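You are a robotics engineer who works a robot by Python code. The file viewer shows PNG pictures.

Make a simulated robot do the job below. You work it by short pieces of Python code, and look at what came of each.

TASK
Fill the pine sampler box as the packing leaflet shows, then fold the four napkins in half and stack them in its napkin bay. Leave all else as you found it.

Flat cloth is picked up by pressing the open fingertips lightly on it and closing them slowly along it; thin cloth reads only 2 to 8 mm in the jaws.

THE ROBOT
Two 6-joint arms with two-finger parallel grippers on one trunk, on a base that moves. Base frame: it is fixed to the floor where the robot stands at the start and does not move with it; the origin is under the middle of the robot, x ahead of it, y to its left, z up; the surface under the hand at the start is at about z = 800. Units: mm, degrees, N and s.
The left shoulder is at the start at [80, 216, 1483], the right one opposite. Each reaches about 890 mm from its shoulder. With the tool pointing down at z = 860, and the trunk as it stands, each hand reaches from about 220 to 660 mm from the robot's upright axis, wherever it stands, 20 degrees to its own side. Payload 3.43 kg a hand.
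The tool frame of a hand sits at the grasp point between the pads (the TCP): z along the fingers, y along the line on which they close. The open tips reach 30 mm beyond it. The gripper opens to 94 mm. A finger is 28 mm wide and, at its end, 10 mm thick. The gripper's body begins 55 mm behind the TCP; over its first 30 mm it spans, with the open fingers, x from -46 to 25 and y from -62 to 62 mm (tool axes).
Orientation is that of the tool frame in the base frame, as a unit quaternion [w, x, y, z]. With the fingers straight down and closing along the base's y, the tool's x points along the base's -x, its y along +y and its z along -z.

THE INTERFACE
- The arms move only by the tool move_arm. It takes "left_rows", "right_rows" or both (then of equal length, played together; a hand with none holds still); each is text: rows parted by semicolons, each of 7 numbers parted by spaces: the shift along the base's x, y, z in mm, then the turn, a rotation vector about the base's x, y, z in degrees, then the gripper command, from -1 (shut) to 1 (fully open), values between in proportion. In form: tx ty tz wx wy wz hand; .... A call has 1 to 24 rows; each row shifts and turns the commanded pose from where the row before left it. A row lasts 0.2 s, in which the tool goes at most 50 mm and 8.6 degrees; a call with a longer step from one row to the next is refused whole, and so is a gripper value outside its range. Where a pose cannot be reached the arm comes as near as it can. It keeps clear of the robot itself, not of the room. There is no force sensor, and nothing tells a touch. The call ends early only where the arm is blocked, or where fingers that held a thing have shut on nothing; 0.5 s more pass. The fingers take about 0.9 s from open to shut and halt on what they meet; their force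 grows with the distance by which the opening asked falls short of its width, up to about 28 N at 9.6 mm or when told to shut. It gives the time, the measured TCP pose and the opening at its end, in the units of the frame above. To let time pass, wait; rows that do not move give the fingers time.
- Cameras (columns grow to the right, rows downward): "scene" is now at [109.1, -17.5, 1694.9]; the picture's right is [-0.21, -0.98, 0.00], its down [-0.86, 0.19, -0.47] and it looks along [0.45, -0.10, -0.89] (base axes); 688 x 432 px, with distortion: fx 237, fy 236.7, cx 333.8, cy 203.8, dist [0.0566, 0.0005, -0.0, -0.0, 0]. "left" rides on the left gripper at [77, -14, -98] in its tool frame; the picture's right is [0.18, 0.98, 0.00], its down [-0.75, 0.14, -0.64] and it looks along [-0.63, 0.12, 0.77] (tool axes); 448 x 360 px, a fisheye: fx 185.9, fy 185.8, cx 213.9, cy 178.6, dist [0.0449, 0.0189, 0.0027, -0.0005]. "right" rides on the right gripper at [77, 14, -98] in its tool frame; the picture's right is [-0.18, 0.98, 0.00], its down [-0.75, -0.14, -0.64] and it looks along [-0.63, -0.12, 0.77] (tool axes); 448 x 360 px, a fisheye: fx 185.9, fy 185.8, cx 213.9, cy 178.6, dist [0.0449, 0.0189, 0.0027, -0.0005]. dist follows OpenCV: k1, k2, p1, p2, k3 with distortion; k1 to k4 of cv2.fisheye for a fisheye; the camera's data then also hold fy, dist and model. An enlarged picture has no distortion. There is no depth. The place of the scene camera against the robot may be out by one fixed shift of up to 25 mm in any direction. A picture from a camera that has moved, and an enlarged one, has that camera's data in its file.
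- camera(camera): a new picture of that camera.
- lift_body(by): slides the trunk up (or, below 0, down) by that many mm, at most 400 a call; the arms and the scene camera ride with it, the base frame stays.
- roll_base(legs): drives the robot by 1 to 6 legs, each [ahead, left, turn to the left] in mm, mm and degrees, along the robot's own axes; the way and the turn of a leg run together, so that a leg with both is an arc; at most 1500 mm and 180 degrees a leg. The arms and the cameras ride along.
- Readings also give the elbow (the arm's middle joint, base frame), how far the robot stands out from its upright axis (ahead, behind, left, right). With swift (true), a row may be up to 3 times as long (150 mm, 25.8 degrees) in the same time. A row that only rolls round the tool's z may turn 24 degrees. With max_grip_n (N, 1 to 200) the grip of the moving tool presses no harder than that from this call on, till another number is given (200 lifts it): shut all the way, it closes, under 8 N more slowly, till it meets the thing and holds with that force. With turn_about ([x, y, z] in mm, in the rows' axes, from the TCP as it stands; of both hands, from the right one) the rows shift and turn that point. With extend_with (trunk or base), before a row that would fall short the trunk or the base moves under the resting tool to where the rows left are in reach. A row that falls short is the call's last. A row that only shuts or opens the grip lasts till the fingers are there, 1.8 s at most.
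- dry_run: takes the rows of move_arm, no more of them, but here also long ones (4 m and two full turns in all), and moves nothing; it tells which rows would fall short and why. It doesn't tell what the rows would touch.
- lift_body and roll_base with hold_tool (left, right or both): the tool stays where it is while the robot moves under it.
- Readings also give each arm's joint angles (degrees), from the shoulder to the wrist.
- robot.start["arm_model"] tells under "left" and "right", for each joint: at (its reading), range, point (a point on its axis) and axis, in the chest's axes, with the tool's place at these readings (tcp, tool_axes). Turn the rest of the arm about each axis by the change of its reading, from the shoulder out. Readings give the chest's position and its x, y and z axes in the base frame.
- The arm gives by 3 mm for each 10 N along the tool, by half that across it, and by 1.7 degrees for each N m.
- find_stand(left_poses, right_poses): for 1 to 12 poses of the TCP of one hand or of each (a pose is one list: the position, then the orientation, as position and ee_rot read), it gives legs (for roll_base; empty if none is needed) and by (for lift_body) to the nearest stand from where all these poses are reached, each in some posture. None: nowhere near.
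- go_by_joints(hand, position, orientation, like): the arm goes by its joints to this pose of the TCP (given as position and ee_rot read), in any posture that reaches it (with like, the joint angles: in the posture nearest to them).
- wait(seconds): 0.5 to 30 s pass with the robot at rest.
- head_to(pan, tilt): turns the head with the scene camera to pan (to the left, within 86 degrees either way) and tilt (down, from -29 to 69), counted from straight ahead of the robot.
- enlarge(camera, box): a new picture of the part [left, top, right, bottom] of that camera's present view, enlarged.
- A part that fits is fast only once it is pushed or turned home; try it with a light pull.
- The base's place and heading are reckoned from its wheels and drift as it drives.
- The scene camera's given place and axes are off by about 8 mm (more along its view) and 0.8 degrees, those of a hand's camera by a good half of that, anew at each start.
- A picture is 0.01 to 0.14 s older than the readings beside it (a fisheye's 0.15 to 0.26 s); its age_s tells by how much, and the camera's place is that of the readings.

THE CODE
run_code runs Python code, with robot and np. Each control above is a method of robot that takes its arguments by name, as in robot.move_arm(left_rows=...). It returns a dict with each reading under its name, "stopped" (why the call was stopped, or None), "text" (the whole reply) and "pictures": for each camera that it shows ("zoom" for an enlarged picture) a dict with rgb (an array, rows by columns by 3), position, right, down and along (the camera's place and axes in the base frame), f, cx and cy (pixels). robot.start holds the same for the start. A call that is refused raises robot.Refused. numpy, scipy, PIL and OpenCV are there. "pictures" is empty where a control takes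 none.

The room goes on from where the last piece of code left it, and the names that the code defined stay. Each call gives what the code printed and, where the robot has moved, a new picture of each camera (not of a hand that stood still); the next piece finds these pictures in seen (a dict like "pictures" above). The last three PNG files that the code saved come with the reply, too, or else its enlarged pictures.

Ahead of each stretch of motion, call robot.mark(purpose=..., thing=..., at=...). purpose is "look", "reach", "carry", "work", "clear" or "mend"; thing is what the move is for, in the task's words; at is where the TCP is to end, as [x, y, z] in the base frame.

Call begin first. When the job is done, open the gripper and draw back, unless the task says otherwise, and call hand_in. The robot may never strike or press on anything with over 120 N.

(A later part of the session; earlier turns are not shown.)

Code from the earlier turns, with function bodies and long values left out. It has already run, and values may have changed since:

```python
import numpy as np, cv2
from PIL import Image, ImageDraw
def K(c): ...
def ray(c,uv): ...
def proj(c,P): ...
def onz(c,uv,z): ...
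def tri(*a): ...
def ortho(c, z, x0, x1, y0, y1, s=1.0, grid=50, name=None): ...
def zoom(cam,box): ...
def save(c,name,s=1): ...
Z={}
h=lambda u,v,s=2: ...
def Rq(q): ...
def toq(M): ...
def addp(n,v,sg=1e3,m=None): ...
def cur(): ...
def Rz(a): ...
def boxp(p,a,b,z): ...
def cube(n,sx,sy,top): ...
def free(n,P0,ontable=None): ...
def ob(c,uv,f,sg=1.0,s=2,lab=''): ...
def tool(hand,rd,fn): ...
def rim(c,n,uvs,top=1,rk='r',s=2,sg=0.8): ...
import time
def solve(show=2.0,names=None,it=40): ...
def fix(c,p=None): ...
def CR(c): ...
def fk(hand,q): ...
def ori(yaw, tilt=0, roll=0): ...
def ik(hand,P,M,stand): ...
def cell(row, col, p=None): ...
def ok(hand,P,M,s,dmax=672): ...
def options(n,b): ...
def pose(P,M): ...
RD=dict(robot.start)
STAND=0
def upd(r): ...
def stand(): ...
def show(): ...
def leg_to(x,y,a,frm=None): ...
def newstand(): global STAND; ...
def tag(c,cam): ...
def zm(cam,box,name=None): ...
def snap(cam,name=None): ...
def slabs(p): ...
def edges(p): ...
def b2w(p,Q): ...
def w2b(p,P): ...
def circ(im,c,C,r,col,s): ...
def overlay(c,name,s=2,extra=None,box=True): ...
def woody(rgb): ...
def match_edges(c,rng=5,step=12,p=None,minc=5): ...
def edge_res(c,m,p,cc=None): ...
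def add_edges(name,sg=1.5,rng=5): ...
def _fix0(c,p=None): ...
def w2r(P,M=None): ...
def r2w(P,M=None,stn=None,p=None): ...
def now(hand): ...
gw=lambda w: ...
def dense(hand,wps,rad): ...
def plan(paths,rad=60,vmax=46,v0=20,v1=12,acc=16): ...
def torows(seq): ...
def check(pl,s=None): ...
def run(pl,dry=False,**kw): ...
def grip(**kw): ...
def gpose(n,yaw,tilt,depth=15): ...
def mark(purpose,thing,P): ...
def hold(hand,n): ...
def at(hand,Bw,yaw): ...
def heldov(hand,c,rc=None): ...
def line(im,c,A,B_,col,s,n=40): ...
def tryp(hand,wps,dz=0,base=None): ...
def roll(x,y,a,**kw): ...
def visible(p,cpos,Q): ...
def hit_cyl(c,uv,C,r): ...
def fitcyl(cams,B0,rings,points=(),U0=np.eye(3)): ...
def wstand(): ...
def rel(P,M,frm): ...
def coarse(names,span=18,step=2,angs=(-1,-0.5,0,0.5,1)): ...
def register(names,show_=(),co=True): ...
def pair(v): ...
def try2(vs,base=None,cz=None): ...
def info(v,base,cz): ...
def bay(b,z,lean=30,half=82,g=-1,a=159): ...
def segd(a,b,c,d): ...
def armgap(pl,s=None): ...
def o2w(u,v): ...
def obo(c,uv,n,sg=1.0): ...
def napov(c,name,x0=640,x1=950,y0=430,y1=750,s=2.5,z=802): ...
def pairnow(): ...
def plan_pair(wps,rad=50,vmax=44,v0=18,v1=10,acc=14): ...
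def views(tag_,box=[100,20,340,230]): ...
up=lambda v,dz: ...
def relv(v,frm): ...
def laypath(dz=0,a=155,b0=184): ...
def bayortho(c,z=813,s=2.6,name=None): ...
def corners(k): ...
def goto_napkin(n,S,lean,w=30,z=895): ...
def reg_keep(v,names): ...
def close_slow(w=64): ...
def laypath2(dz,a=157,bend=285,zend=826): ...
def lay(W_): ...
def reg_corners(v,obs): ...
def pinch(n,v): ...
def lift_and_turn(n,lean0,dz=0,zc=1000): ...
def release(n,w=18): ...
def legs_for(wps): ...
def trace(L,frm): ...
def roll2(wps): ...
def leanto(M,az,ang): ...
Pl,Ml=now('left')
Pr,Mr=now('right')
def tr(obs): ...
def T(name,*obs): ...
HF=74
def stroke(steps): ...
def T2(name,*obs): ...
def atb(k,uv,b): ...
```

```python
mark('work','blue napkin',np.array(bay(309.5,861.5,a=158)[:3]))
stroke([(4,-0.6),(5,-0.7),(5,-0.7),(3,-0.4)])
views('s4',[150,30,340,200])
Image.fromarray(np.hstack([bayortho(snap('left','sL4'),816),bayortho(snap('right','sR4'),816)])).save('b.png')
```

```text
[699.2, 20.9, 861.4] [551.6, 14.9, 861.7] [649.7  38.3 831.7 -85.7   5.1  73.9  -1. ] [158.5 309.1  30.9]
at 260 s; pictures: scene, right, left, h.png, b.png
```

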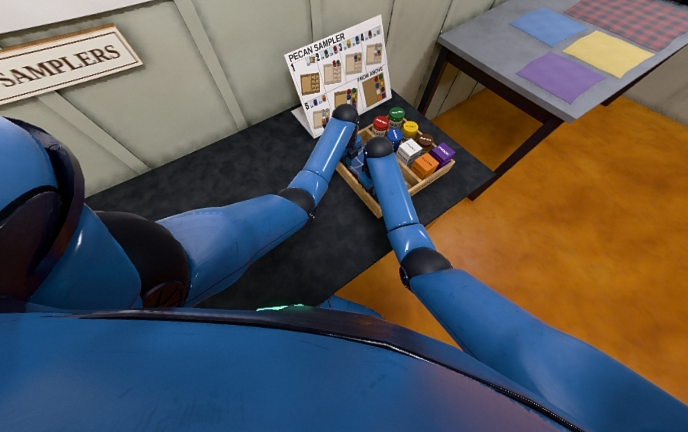

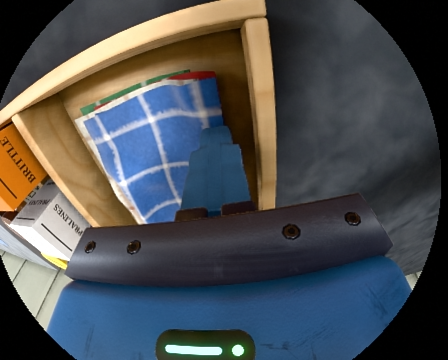

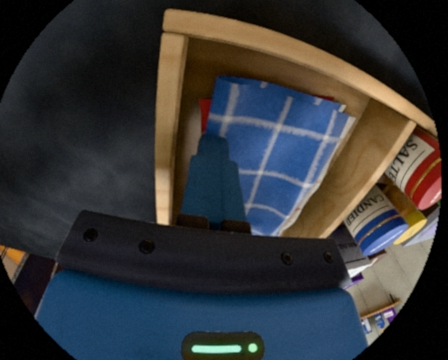

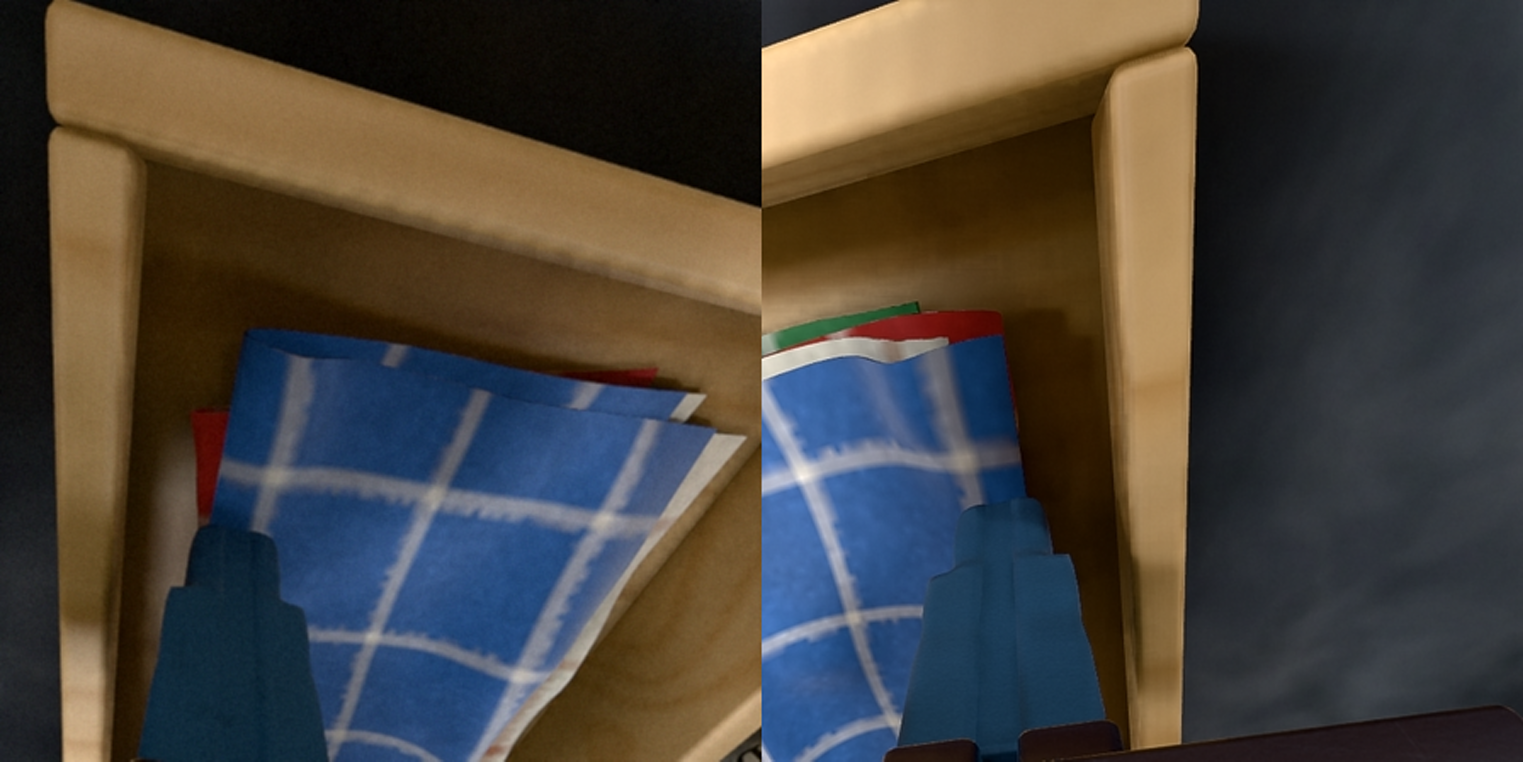

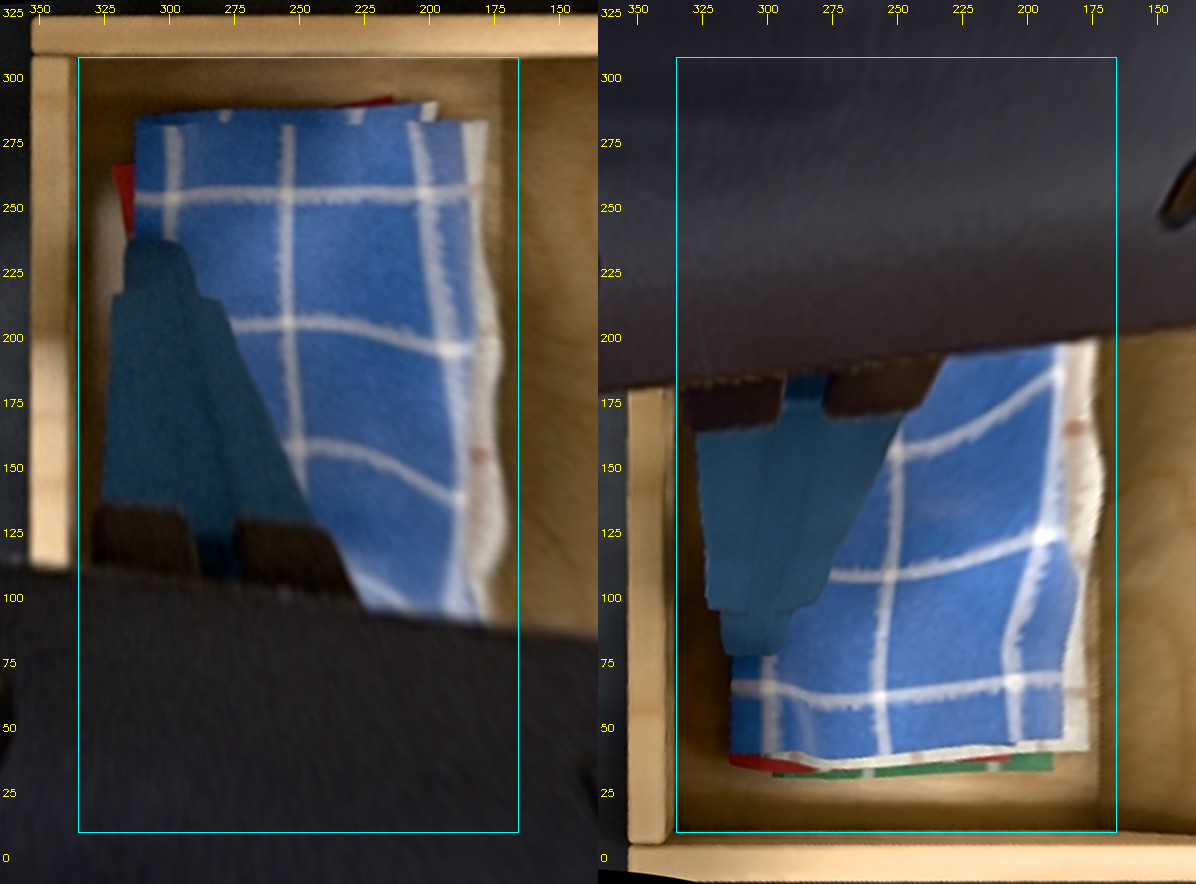

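```python
u1=pair(bay(308,868,6,half=HF,a=158));u2=pair(bay(322,925,19,half=HF+10,g=gw(15),a=156))
W={'left':[u1['left'],u2['left'],(np.array([700,250,1000.]),leanto(Ml,-60,25),1)],
   'right':[u1['right'],u2['right'],(np.array([410,-10,1000.]),leanto(Rz(-20)@Mr,-45,30),1)]}
pl=plan(W,rad=30,vmax=42,v0=8,v1=12,acc=11);check(pl);print(armgap(pl))
t=robot.dry_run(**{hd+'_rows':';'.join(torows(pl[hd])[:24]) for hd in pl})['text'];print(t)
for hd in pl: print(hd,[(w2b(cur(),P+30*M[:,2])+[0,0,800.8]).round().tolist()+[float(round(g,1))] for P,M,g in pl[hd]])
assert 'short' not in t
mark('clear','napkins',np.array([700,250,1000.]));run(pl);time.sleep(2.0)
c=zm('scene',[315,95,465,225],'fin2');save(c,'a.png',2)
c=zm('scene',[335,138,410,208],'fz2');save(c,'b.png',2)
a=zm('right',[218,100,298,180],'frz2');b=zm('left',[250,85,330,165],'flz2')
Image.fromarray(np.hstack([cv2.resize(x['rgb'],(760,760),interpolation=cv2.INTER_CUBIC) for x in (a,b)])).save('c.png')
print(RD['left_gripper_width'],RD['right_gripper_width'])
```

```text
left 11 rows dmax 620 elbow low [ 431.9  456.6 1001.6] qmin [  -4.3    2.4    0.    62.7    2.6 -108.7 -133.7] qmax [  14.8   32.2    0.   129.5   11.1  -90.5 -122.1]
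right 11 rows dmax 607 elbow low [  90.5  193.8 1000.5] qmin [ -36.3    1.     0.    67.4  -17.7 -107.8  -23.3] qmax [-18.5  29.4   0.  129.3  -4.8 -94.9 -22.7]
124
every row is in reach
left [[232.0, 309.0, 832.0, -1.0], [232.0, 309.0, 841.0, -1.0], [233.0, 309.0, 861.0, -1.0], [235.0, 313.0, 889.0, -0.9], [239.0, 326.0, 919.0, -0.7], [238.0, 362.0, 935.0, -0.3], [236.0, 400.0, 945.0, 0.0], [234.0, 433.0, 954.0, 0.3], [233.0, 460.0, 961.0, 0.6], [231.0, 481.0, 966.0, 0.8], [231.0, 496.0, 970.0, 0.9], [230.0, 505.0, 973.0, 1.0]]
right [[85.0, 309.0, 832.0, -1.0], [84.0, 309.0, 841.0, -1.0], [83.0, 309.0, 861.0, -1.0], [79.0, 313.0, 889.0, -0.9], [69.0, 318.0, 919.0, -0.7], [40.0, 310.0, 935.0, -0.3], [10.0, 299.0, 945.0, 0.0], [-17.0, 289.0, 954.0, 0.3], [-38.0, 281.0, 962.0, 0.6], [-55.0, 275.0, 967.0, 0.8], [-67.0, 270.0, 971.0, 0.9], [-74.0, 268.0, 974.0, 1.0]]
left at [ 699.5  250.9 1000.4] err [-0.5  0.9  0.4] rot [ 0.4  0.1 -0.2] w 93.6
right at [409.9  -9.5 999.5] err [-0.1  0.5 -0.5] rot [-0.2  0.1  0.1] w 93.8
93.6 93.8
at 263 s; pictures: scene, right, left, a.png, b.png, c.png
```

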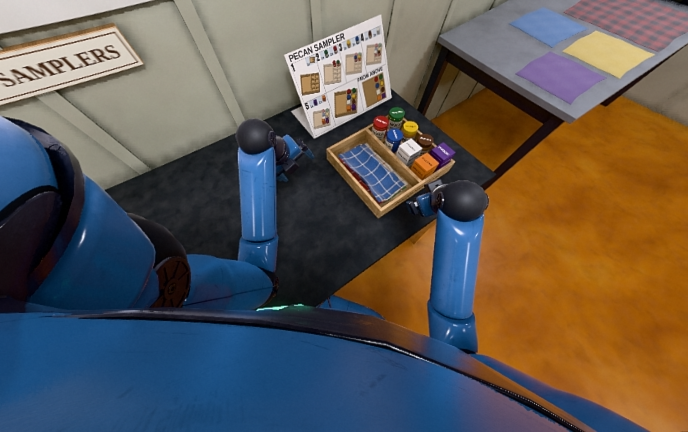

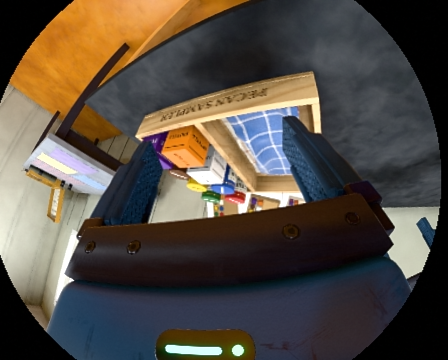

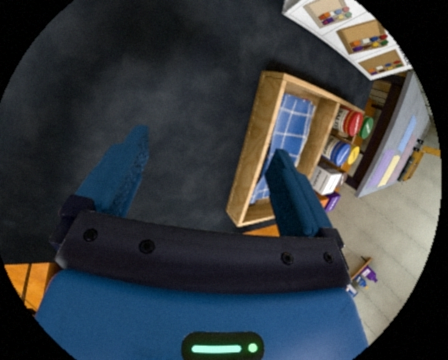

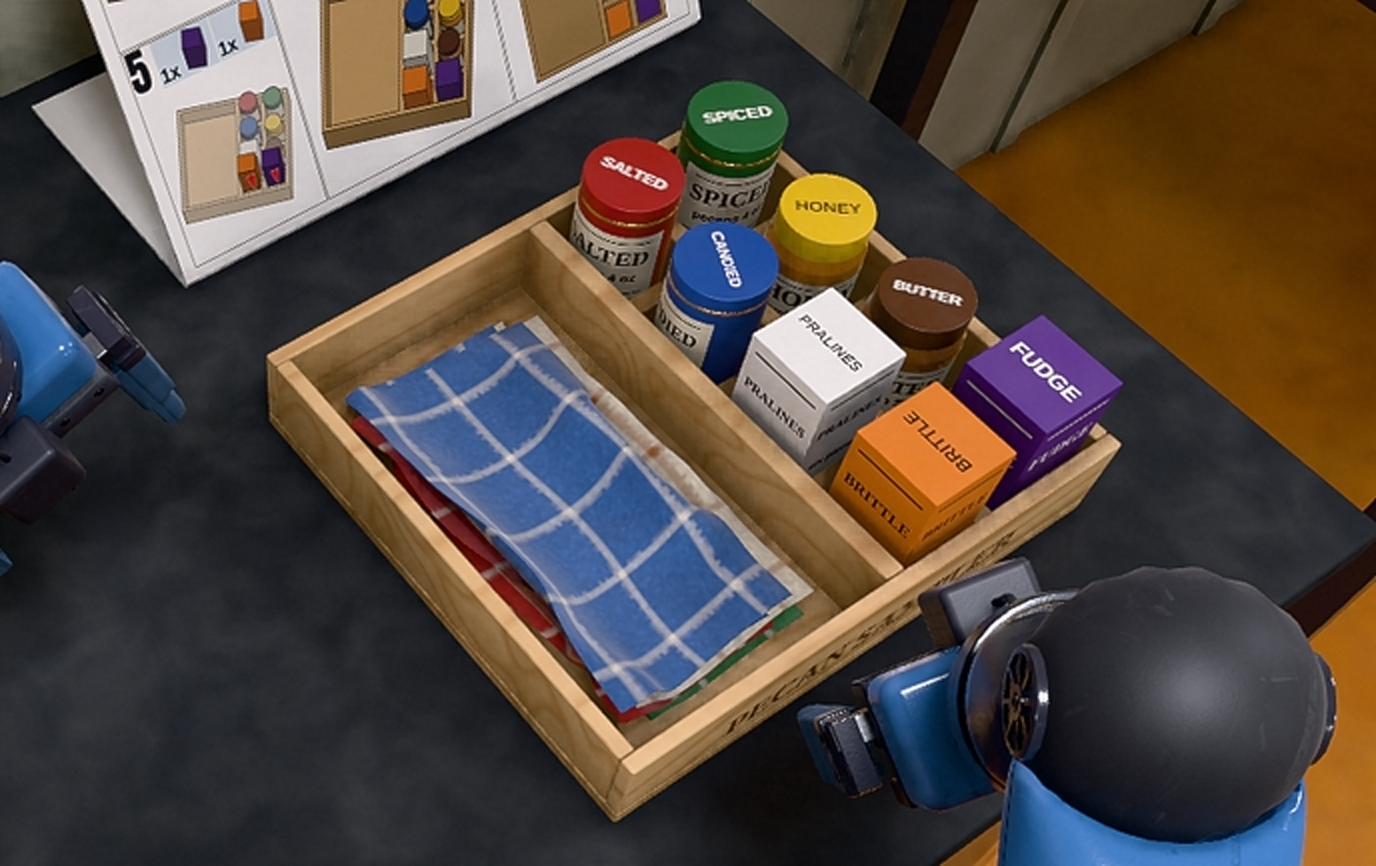

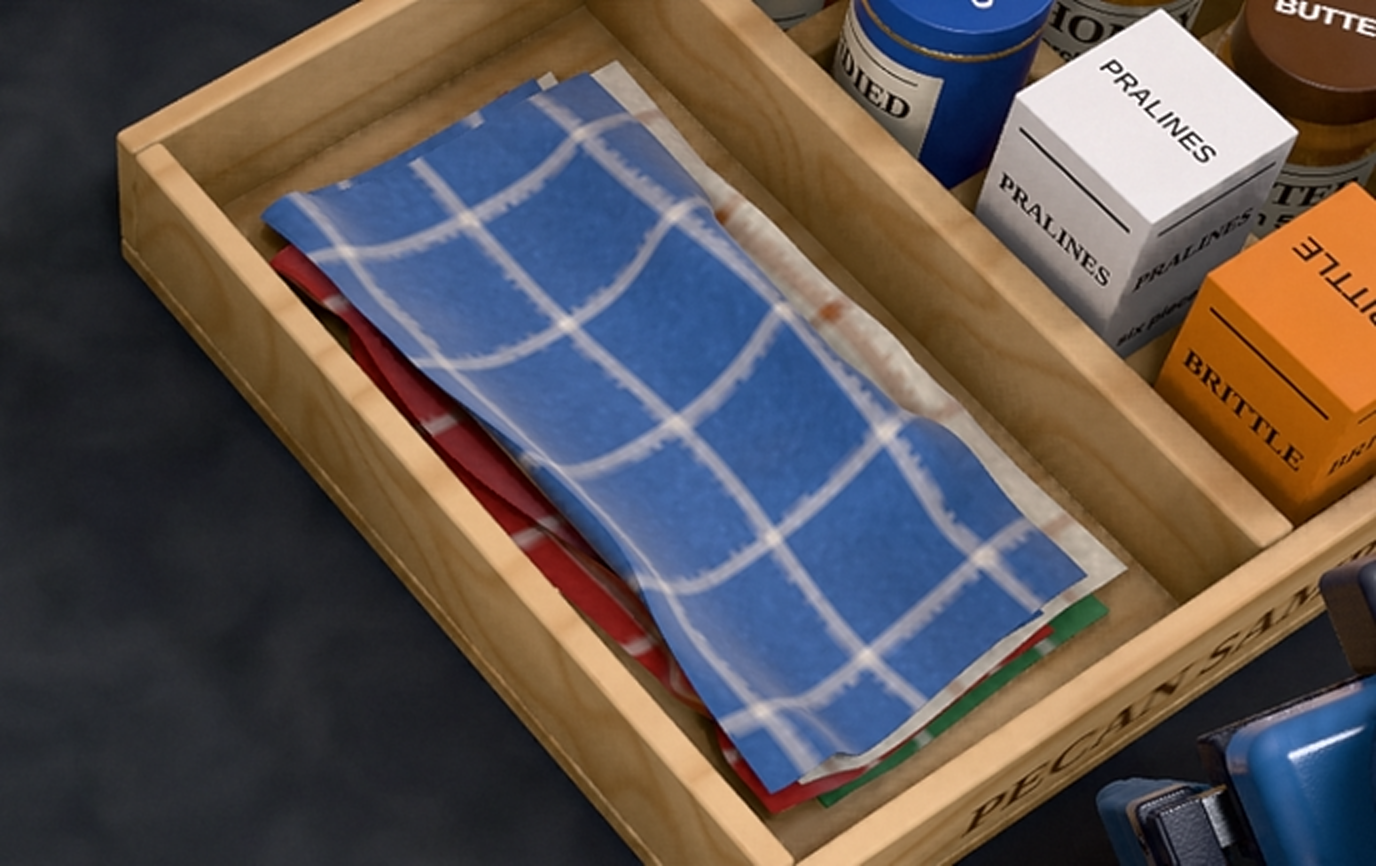

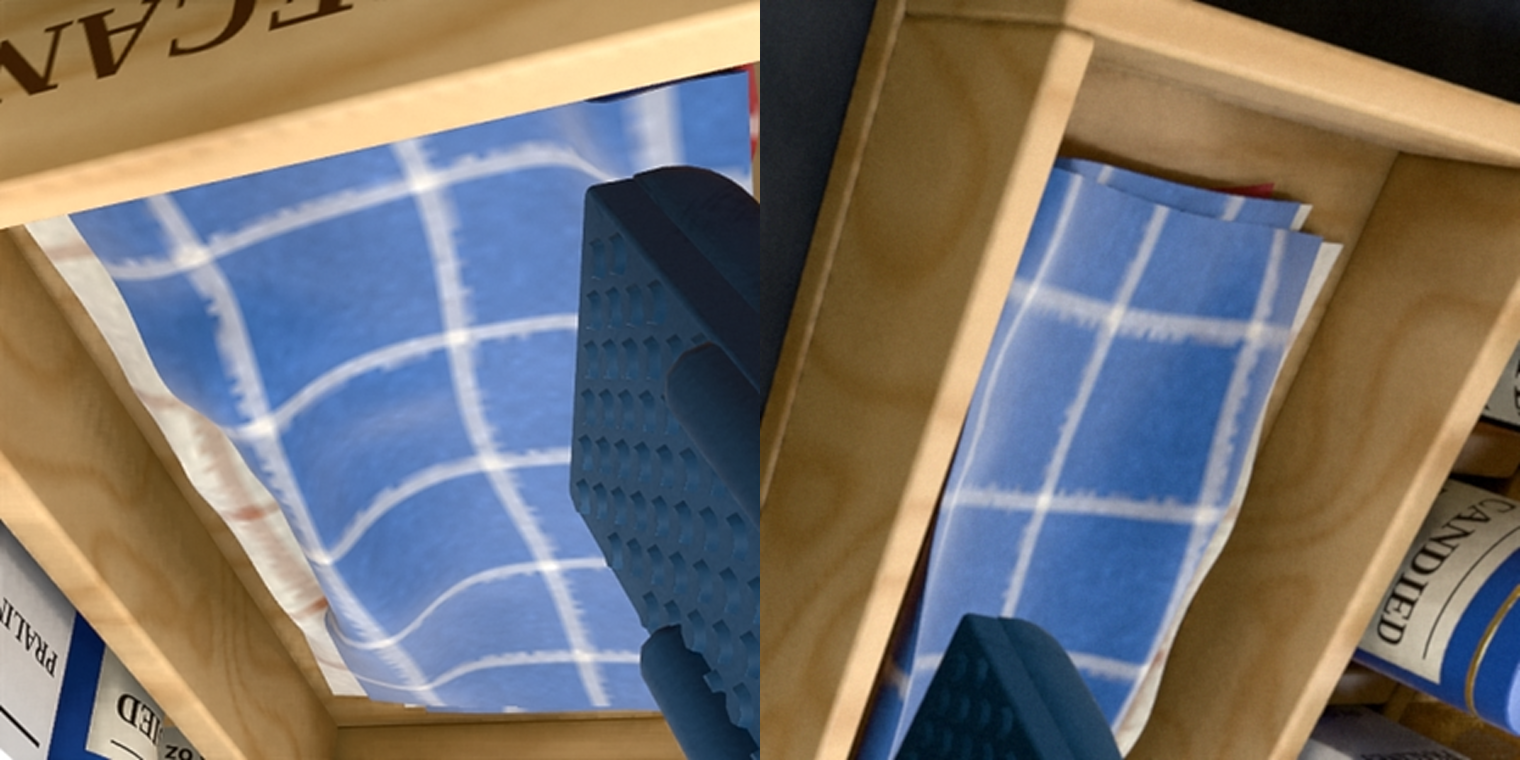

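Request:
hand_in()

```text
Handed in.
```

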